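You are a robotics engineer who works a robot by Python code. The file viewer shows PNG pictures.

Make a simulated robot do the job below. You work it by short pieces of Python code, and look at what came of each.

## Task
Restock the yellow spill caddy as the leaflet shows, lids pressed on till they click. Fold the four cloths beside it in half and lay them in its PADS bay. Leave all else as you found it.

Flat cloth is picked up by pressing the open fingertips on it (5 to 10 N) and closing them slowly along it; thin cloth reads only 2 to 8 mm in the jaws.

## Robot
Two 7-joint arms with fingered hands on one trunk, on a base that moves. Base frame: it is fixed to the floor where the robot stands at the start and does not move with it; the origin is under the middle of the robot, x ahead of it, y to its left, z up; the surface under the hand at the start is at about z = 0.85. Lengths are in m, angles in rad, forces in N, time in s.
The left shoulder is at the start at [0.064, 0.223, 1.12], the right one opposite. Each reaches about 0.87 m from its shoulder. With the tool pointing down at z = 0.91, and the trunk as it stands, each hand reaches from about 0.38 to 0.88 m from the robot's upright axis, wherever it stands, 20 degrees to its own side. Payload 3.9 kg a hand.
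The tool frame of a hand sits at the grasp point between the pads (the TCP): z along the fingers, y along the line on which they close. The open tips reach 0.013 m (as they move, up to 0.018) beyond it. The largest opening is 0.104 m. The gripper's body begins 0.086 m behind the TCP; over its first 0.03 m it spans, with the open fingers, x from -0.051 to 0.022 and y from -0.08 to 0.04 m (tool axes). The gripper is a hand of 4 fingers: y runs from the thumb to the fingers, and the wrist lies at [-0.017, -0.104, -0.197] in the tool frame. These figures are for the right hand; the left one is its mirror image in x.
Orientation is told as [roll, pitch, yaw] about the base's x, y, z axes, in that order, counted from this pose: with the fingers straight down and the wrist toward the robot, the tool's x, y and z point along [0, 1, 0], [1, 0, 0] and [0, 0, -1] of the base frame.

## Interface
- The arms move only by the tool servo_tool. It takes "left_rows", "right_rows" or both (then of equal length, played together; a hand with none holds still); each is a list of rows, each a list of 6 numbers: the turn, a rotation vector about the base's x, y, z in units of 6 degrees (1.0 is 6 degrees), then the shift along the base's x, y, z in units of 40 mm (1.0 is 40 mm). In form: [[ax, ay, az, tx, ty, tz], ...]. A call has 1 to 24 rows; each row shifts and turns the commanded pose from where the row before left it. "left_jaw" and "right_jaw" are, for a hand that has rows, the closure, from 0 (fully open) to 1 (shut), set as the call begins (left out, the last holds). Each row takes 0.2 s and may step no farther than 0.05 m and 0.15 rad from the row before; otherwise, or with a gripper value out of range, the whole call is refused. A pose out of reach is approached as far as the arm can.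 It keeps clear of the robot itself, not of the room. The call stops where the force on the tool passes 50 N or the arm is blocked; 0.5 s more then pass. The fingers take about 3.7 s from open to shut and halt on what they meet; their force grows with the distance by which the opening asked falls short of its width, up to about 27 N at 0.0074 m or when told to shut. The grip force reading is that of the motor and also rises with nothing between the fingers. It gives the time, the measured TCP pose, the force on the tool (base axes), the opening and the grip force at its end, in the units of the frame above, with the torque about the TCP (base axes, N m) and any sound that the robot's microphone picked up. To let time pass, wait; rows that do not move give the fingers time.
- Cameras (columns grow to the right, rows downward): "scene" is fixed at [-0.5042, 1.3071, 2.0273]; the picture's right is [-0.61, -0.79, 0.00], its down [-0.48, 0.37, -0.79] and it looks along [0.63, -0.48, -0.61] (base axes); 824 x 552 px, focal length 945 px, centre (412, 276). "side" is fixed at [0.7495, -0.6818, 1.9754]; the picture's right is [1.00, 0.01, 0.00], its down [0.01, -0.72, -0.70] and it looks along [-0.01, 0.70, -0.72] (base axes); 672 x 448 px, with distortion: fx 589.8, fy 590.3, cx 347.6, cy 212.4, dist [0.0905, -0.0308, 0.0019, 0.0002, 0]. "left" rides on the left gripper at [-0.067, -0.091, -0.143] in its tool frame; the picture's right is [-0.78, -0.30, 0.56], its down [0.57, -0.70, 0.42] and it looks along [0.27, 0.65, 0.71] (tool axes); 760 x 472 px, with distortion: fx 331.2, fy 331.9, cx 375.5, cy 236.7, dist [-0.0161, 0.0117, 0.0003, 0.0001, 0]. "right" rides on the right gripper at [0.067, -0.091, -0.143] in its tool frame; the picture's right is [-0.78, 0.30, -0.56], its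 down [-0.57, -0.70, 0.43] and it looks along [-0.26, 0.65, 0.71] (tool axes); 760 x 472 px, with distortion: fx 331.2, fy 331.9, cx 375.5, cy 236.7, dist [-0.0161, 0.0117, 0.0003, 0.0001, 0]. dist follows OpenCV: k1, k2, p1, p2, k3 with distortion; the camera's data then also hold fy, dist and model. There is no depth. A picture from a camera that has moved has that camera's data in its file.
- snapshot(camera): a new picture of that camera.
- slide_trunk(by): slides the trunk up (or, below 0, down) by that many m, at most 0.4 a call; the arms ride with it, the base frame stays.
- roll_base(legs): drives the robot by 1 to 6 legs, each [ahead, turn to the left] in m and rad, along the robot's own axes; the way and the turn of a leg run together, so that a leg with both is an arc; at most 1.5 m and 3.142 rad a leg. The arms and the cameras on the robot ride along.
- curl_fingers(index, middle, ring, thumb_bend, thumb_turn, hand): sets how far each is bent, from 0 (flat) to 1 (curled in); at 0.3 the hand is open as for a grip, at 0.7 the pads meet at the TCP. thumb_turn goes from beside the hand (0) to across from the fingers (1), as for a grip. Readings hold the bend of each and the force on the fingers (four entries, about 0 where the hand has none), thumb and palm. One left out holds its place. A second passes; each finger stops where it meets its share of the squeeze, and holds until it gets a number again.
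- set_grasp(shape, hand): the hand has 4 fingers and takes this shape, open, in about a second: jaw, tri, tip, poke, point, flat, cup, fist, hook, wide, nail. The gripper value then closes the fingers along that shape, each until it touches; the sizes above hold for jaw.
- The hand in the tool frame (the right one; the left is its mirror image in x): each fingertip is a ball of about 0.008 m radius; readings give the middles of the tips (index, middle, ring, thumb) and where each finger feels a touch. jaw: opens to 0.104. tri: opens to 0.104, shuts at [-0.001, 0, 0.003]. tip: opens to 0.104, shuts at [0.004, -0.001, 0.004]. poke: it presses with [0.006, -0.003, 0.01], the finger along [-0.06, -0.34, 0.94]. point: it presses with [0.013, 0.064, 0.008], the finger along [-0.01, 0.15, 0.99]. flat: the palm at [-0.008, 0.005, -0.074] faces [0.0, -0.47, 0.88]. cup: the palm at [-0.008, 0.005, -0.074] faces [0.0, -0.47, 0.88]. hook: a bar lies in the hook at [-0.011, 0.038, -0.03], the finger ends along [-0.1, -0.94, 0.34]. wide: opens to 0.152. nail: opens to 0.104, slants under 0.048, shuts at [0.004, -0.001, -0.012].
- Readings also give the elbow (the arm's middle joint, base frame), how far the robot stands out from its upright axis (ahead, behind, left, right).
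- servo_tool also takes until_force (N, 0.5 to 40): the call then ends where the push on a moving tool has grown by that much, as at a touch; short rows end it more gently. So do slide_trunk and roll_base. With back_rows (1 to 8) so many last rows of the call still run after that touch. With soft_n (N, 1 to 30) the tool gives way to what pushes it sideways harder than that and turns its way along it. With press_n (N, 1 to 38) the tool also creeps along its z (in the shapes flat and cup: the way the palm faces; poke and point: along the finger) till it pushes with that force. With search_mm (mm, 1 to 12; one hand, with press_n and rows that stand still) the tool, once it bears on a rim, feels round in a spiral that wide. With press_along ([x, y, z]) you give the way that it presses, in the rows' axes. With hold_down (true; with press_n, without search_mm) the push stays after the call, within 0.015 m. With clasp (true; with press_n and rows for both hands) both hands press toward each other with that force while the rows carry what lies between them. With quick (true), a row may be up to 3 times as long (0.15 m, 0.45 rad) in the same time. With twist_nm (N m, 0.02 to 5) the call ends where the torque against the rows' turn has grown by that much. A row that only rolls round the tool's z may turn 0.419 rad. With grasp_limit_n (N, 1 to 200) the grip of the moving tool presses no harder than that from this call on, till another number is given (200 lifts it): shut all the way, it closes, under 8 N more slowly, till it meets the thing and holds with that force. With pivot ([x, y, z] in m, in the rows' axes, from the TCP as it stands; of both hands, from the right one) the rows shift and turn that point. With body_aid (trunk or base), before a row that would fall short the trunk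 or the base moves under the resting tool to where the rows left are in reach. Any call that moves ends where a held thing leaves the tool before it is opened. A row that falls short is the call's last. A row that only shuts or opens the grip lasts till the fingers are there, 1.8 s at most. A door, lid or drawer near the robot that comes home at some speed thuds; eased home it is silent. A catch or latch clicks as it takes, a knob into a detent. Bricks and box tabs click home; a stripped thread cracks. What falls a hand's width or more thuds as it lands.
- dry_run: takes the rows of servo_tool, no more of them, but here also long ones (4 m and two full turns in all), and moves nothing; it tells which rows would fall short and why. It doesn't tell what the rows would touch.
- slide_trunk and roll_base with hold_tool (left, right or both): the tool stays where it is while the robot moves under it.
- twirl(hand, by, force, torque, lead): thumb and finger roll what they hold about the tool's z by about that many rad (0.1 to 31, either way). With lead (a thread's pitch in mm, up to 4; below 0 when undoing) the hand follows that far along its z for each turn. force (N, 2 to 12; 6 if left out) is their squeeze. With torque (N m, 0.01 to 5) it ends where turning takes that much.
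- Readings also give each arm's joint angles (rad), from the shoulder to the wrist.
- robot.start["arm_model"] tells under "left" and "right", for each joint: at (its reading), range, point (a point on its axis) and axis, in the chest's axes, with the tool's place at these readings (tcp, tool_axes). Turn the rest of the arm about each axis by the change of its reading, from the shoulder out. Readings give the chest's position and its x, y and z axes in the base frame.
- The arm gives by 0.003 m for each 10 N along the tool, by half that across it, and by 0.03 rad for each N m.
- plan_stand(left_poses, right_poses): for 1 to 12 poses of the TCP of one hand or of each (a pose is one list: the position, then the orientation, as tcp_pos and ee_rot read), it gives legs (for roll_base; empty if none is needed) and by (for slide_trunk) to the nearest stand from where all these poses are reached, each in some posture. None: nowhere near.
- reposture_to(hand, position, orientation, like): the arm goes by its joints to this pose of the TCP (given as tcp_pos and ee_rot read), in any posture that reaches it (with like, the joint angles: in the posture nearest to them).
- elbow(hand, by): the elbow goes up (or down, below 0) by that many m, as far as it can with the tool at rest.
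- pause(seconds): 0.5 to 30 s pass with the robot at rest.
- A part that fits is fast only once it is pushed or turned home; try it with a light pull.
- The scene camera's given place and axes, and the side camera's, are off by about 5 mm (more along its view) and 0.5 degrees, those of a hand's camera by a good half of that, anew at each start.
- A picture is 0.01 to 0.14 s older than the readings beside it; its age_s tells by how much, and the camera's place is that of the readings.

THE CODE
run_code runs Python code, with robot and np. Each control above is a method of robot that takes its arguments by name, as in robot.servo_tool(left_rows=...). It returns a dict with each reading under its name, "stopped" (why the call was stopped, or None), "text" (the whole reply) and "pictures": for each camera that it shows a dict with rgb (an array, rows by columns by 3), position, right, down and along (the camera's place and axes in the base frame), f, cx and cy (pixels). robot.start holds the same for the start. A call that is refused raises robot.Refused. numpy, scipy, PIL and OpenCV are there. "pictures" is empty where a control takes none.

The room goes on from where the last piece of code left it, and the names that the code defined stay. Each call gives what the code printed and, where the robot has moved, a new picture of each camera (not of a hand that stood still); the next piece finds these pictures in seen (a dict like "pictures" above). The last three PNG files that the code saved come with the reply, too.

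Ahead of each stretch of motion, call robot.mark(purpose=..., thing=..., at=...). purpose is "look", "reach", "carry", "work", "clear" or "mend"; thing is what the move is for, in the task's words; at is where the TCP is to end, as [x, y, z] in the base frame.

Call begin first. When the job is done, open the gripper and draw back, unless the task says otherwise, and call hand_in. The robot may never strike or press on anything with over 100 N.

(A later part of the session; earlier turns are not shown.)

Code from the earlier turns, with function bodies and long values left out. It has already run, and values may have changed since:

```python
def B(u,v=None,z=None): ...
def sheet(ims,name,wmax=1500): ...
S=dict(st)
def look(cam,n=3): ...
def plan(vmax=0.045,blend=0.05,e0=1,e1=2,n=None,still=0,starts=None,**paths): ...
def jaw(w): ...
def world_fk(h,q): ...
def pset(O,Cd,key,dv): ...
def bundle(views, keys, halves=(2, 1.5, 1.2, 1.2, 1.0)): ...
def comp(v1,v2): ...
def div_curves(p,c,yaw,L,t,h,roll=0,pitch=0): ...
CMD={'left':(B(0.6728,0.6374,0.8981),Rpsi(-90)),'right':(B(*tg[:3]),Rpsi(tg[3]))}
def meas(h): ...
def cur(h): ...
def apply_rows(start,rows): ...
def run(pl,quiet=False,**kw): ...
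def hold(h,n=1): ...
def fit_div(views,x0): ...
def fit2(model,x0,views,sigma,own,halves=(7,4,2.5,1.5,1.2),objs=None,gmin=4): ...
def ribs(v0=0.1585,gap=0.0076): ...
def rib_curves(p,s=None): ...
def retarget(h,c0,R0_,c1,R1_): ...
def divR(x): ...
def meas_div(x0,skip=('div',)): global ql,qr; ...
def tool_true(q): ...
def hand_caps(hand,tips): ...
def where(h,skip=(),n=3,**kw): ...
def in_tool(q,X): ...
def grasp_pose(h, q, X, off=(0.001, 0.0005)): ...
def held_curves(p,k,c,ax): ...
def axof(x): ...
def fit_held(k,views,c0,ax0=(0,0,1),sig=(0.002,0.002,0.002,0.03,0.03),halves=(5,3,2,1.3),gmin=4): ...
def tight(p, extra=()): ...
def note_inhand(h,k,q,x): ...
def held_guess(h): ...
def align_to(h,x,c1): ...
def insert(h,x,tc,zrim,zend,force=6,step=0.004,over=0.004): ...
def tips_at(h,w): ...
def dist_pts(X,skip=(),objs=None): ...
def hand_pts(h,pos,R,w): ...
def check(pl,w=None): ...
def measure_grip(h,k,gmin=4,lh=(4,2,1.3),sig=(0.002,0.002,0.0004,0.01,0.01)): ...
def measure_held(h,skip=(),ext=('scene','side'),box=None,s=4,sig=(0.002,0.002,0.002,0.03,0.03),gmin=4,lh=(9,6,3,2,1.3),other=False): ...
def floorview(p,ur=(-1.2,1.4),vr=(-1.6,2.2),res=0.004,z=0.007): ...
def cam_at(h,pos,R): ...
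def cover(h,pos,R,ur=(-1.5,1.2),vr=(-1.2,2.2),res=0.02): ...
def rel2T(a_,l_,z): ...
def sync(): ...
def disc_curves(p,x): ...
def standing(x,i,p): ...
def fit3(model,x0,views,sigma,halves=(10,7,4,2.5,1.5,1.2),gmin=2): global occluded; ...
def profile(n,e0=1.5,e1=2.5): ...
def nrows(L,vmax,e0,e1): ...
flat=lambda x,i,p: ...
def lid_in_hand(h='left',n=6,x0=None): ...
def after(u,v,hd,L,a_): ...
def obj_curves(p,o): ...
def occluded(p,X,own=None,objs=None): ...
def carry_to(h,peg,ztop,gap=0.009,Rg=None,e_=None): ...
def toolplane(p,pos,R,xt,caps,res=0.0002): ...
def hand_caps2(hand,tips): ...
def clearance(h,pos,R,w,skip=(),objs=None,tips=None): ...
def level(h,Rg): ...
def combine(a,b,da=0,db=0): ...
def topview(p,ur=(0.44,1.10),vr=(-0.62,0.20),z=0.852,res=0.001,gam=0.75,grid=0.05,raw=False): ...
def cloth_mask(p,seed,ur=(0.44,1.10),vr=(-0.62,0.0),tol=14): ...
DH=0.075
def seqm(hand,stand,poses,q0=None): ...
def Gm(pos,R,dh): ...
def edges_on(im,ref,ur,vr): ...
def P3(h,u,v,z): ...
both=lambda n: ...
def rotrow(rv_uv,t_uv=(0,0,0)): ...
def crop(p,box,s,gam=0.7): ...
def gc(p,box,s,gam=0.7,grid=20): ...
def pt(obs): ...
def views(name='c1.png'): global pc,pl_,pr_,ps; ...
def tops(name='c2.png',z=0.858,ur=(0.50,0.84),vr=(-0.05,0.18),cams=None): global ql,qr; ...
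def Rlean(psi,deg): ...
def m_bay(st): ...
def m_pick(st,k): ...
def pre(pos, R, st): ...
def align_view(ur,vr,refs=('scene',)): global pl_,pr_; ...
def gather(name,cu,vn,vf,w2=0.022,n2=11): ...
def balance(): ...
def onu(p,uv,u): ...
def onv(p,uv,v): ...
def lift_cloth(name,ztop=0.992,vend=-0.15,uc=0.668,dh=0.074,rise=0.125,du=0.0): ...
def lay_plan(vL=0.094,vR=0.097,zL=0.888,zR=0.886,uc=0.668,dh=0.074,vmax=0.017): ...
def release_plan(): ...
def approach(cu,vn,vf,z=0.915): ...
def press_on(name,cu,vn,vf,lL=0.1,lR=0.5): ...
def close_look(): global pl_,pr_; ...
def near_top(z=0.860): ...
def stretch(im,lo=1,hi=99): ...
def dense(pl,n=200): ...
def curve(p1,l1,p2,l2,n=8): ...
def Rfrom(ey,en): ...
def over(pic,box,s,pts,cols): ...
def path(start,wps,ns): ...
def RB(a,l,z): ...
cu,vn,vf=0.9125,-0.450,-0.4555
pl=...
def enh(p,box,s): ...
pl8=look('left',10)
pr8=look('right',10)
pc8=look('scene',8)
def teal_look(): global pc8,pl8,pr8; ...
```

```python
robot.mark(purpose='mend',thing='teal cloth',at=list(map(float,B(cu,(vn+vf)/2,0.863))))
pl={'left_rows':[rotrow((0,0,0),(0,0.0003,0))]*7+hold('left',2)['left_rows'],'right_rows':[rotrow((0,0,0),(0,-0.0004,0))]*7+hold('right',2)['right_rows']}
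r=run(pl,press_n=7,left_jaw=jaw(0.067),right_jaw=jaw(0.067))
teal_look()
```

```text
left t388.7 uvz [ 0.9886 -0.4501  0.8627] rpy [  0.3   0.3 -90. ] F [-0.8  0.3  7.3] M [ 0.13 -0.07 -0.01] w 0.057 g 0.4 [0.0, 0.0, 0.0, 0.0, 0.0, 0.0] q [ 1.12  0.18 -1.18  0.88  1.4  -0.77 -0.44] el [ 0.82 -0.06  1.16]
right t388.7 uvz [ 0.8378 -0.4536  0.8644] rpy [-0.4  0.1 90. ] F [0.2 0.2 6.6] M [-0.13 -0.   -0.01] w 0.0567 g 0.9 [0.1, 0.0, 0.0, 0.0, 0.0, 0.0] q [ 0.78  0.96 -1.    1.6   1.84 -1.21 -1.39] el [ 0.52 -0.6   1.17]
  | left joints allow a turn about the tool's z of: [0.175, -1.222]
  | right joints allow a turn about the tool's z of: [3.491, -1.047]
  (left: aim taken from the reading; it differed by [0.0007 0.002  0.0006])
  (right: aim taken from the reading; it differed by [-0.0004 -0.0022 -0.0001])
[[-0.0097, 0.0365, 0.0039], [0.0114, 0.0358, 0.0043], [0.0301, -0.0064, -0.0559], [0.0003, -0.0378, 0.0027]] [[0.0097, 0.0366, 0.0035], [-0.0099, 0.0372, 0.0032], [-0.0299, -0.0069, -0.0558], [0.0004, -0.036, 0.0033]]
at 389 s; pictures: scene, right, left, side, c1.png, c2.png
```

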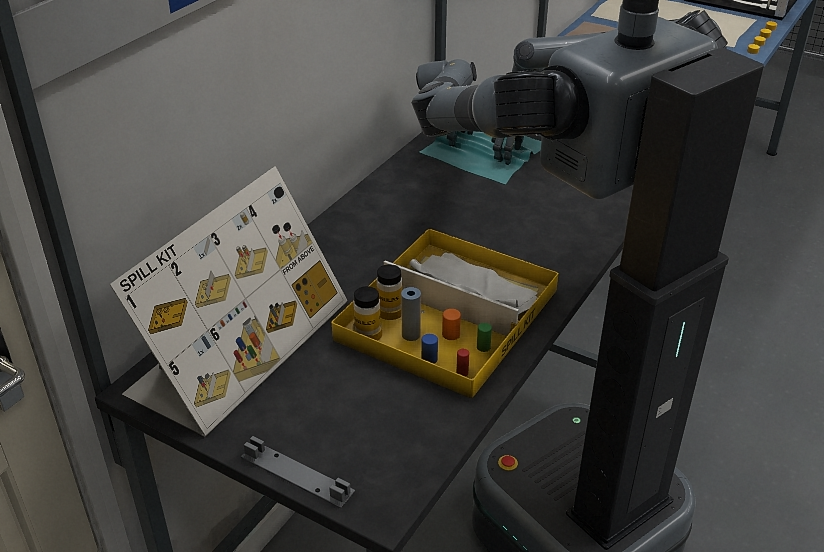

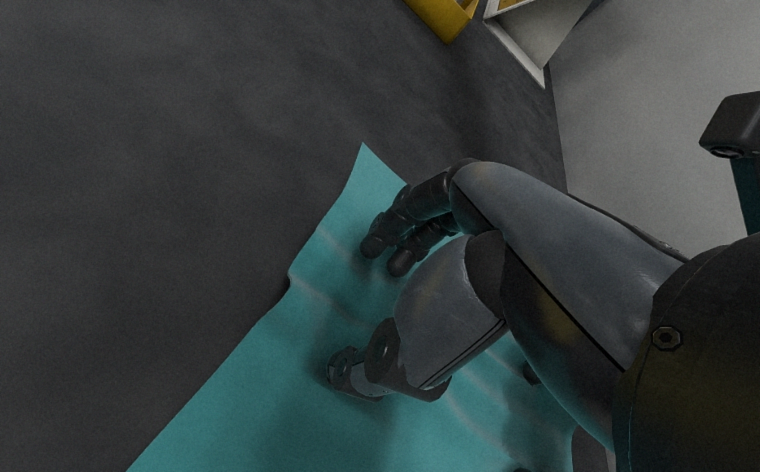

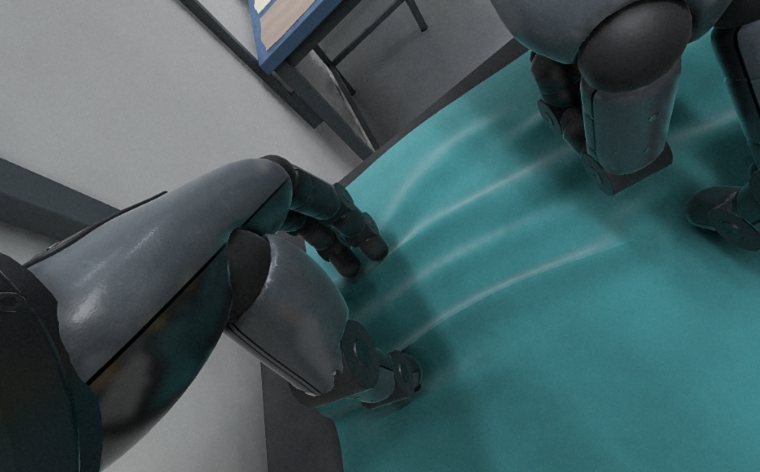

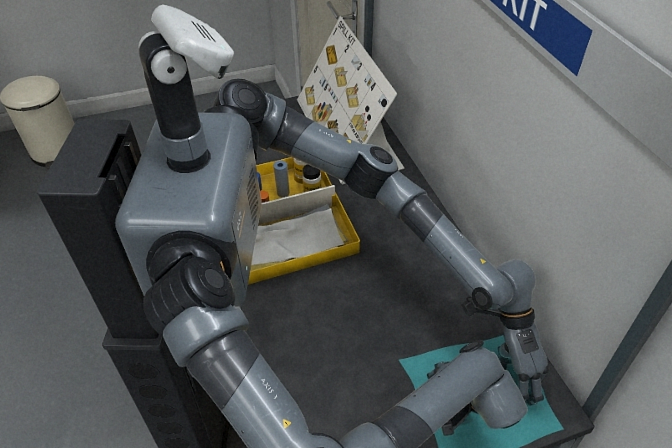

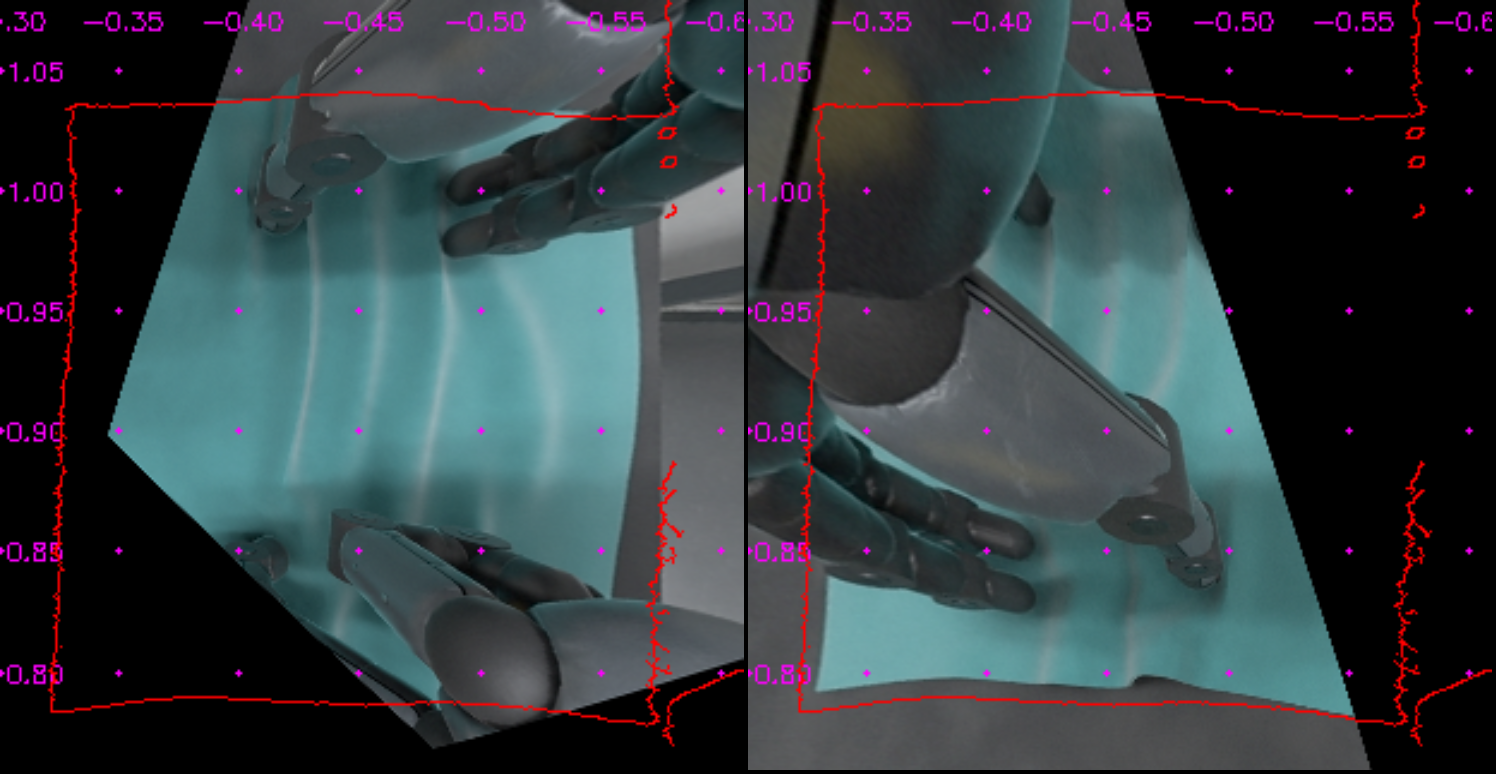

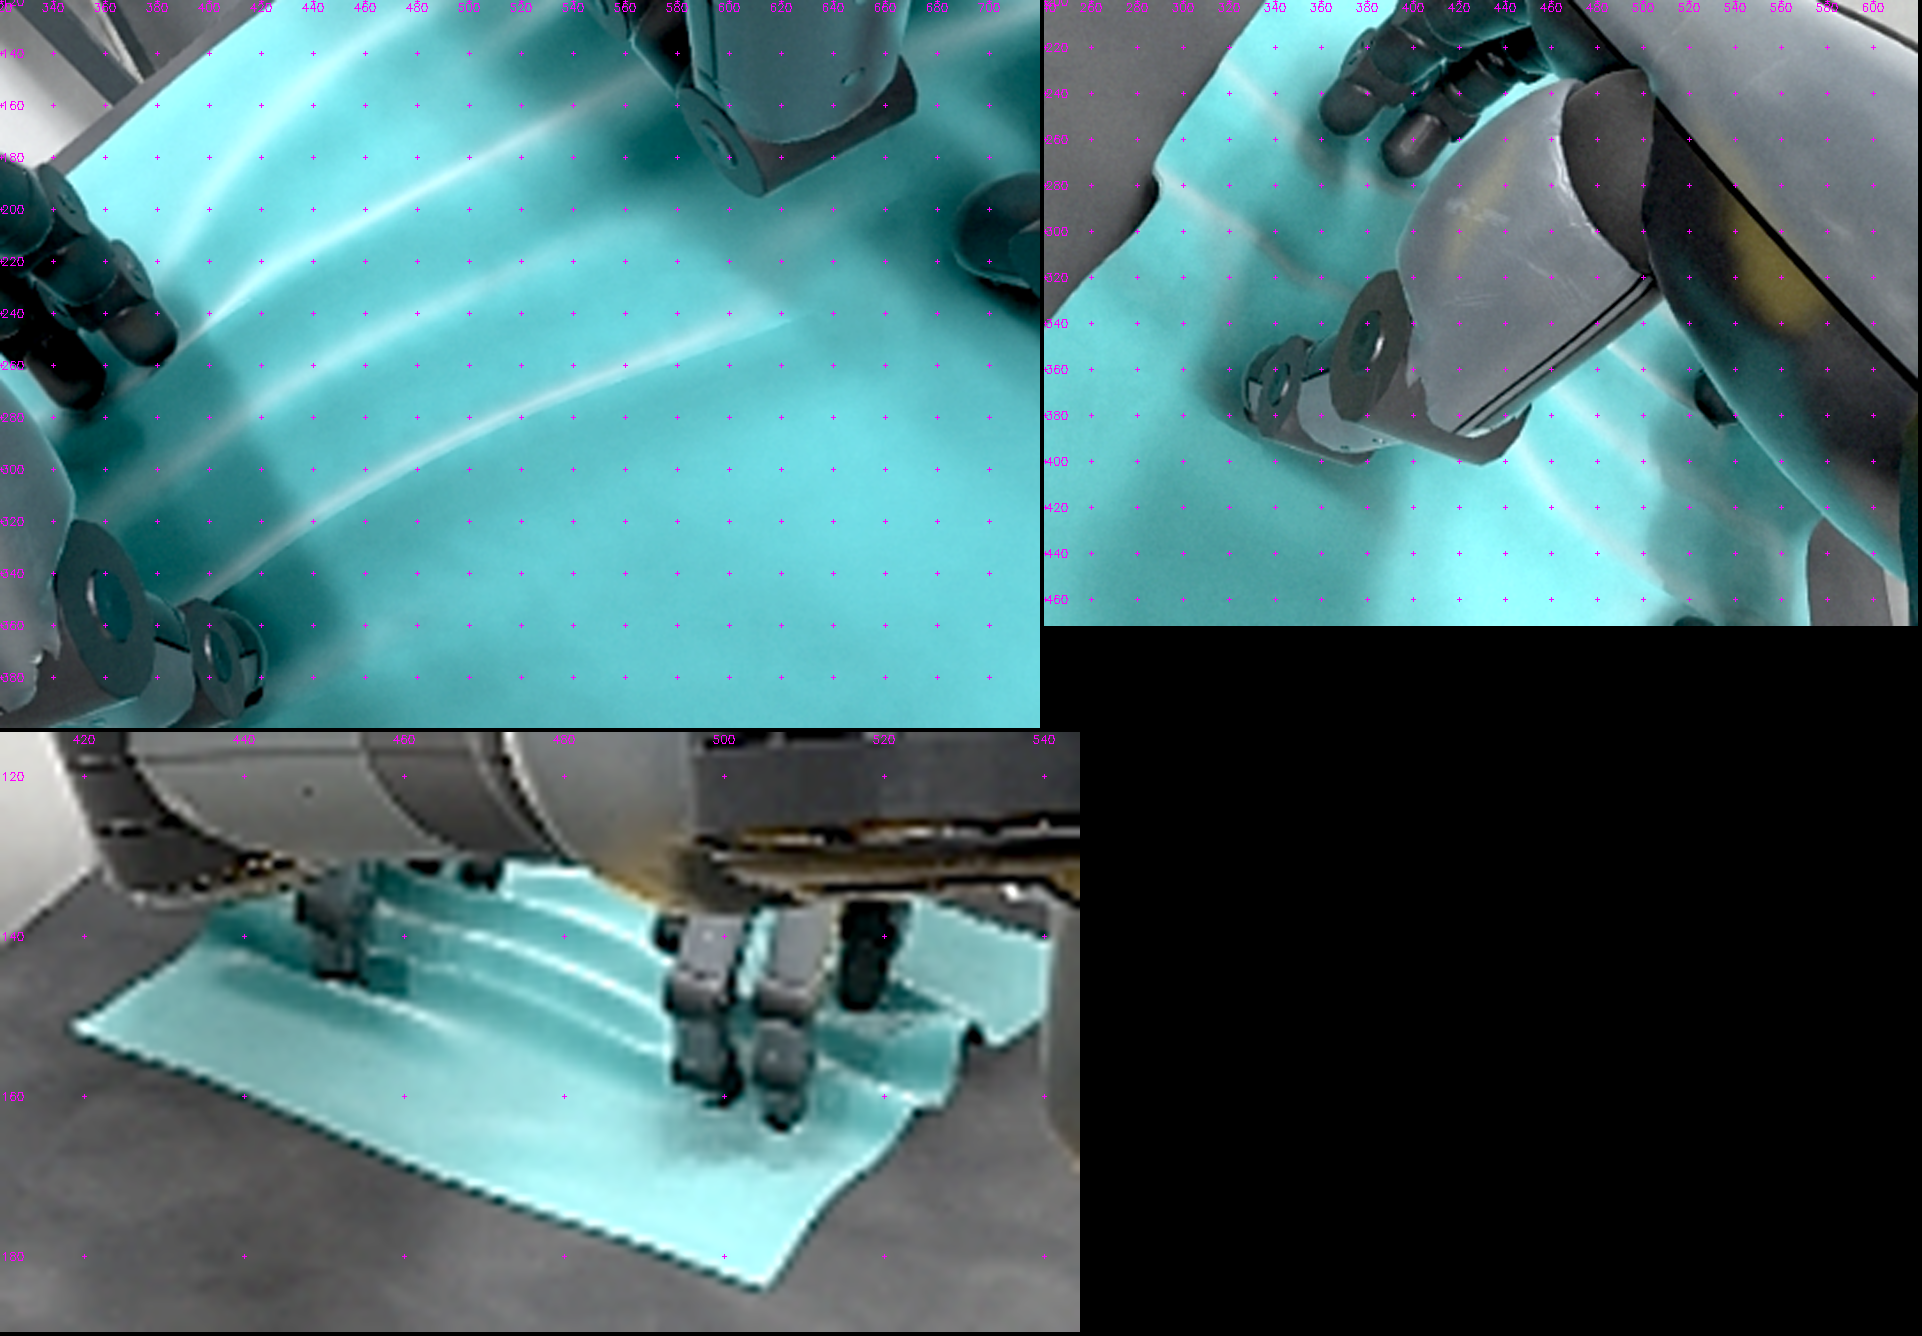

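```python
r=run(both(4),press_n=6,left_jaw=jaw(0.080),right_jaw=jaw(0.080))
teal_look()
```

```text
left t390.6 uvz [ 0.9889 -0.4497  0.8622] rpy [  0.3  -0.1 -90. ] F [-0.5  1.6  7.2] M [ 0.07 -0.08 -0.01] w 0.0804 g 7.2 [0.0, 0.0, 0.0, 0.0, 0.1, 0.0] q [ 1.12  0.18 -1.18  0.89  1.4  -0.76 -0.45] el [ 0.82 -0.06  1.16]
right t390.6 uvz [ 0.8378 -0.4533  0.864 ] rpy [-0.4 -0.1 90. ] F [-0.9  0.4  7.2] M [-0.05 -0.01 -0.01] w 0.075 g 1.9 [0.0, 0.0, 0.1, 0.0, 0.1, 0.1] q [ 0.78  0.96 -1.    1.6   1.84 -1.21 -1.39] el [ 0.52 -0.6   1.17]
  | left joints allow a turn about the tool's z of: [0.175, -1.222]
  | right joints allow a turn about the tool's z of: [3.491, -1.047]
  (left: aim taken from the reading; it differed by [ 0.0003  0.0004 -0.0005])
  (right: aim taken from the reading; it differed by [-0.0001  0.0004 -0.0004])
[[-0.0116, 0.0465, 0.0044], [0.0116, 0.0461, 0.0036], [0.0301, -0.0071, -0.0547], [0.0002, -0.0506, 0.0026]] [[0.0106, 0.045, 0.0032], [-0.0118, 0.0427, 0.0028], [-0.0301, -0.0062, -0.0587], [-0.0005, -0.0458, 0.0029]]
at 391 s; pictures: scene, right, left, side, c1.png, c2.png
```

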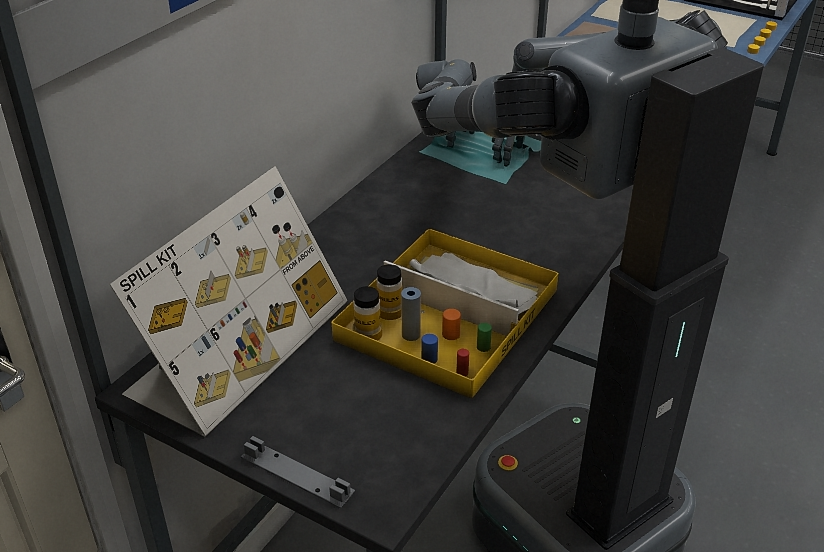

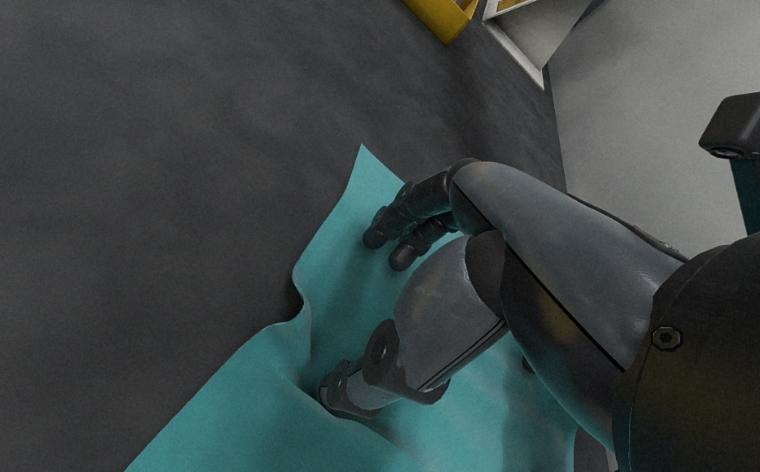

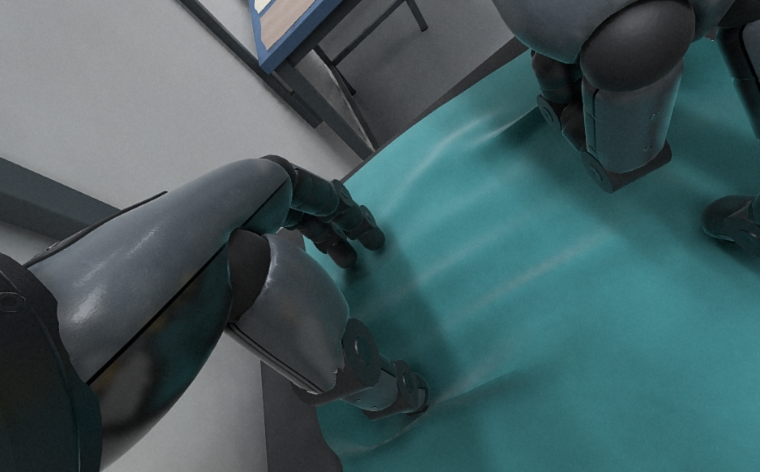

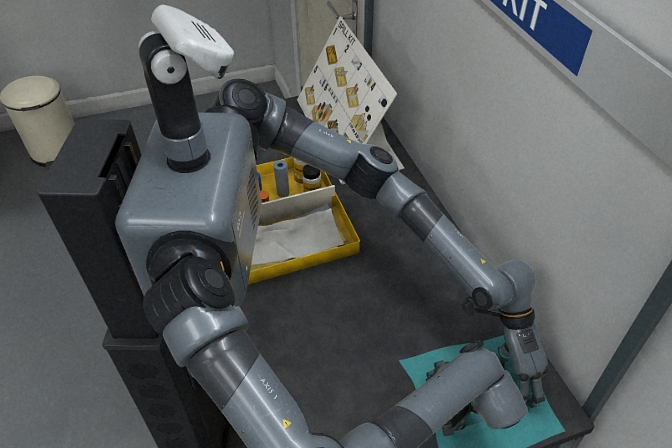

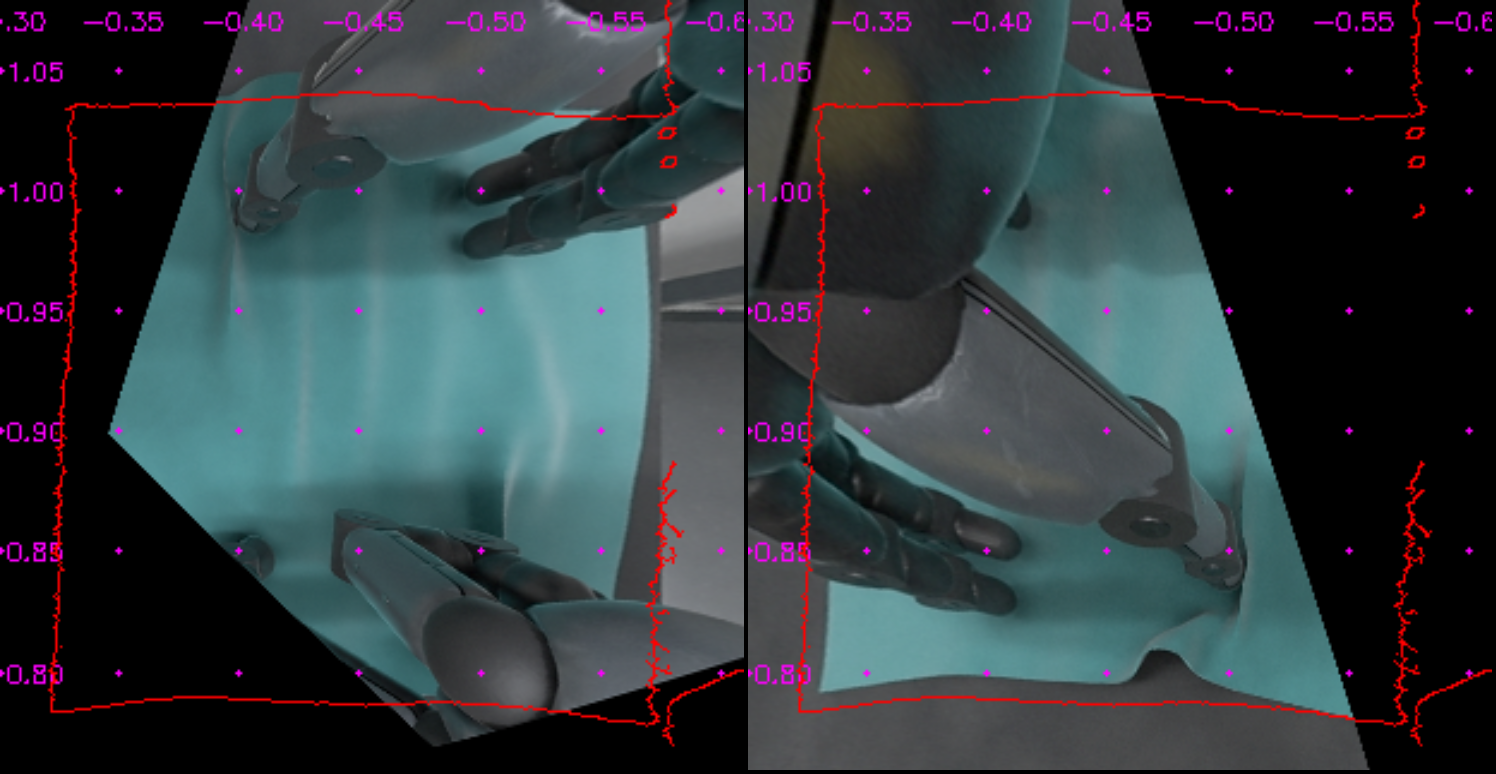

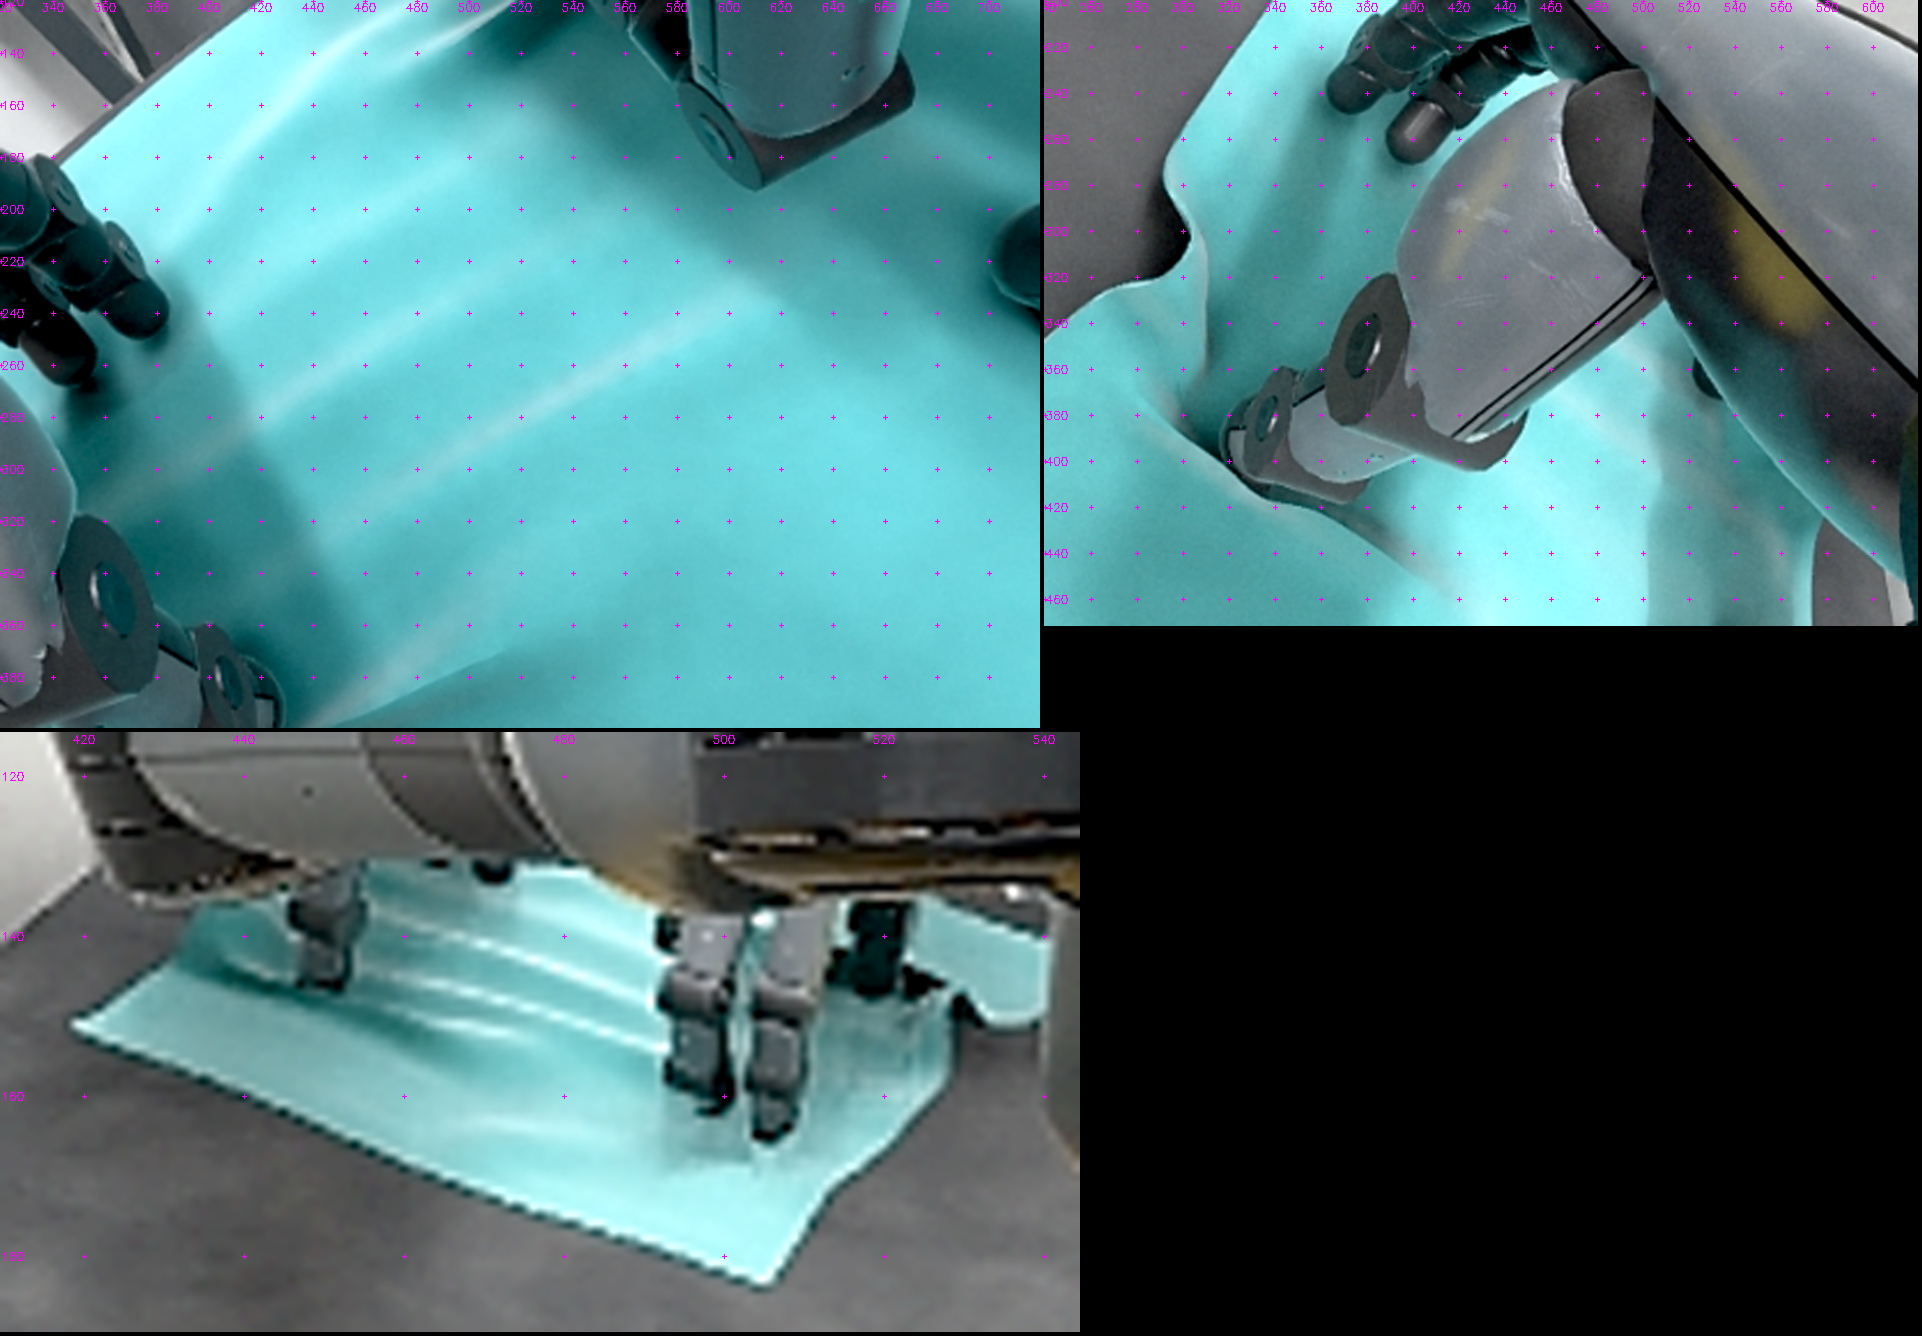

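```python
vn2,vf2=-0.458,-0.4515
gL=(P3('left',cu+DH,vf2,0.882),Rlean(-90,0.4)); gR=(P3('right',cu-DH,vn2,0.882),Rlean(90,0.2))
r=run(plan(n=3,e0=1,e1=1,left=[(CMD['left'][0]+[0,0,0.018],CMD['left'][1])],right=[(CMD['right'][0]+[0,0,0.018],CMD['right'][1])]),quiet=True)
r=run(plan(n=7,e0=1,e1=1,left=[gL],right=[gR]),left_jaw=jaw(0.035),right_jaw=jaw(0.035))
teal_look()
ps8=look('side',8)
sheet([topview(ps8,(0.76,1.08),(-0.61,-0.30),z=0.852,res=0.0005,grid=0.02),topview(pc8,(0.76,1.08),(-0.61,-0.30),z=0.852,res=0.0005,grid=0.02)],'c3.png',1900)
```

```text
(left: aim taken from the reading; it differed by [ 0.0006 -0.0002 -0.0041])
  (right: aim taken from the reading; it differed by [-0.0002 -0.0012 -0.0045])
left t394.7 uvz [ 0.9905 -0.4485  0.8816] rpy [  0.2   0.4 -89.9] F [-0.3 -0.2  0.2] M [ 0.05 -0.06  0.  ] w 0.0348 g 0.1 [0.0, 0.0, 0.1, 0.0, 0.1, 0.0] q [ 1.13  0.23 -1.17  0.97  1.38 -0.8  -0.39] el [ 0.83 -0.05  1.16]
right t394.7 uvz [ 0.8394 -0.4593  0.8821] rpy [-0.2 -0.2 90. ] F [-0.2 -0.  -0.5] M [ 0.03 -0.01 -0.02] w 0.0342 g 0.0 [0.0, 0.1, 0.2, 0.0, 0.0, 0.0] q [ 0.79  0.99 -0.98  1.62  1.86 -1.24 -1.38] el [ 0.52 -0.61  1.18]
  | left joints allow a turn about the tool's z of: [0.175, -1.222]
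  | right joints allow a turn about the tool's z of: [3.142, -1.222]
[[-0.0091, 0.0256, 0.0045], [0.011, 0.0251, 0.0043], [0.0304, -0.007, -0.0538], [0.0002, -0.0261, 0.0026]] [[0.0085, 0.0256, 0.0039], [-0.0113, 0.0247, 0.0034], [-0.0301, -0.0069, -0.0535], [0.0007, -0.0261, 0.0026]]
at 395 s; pictures: scene, right, left, side, c1.png, c2.png, c3.png
```

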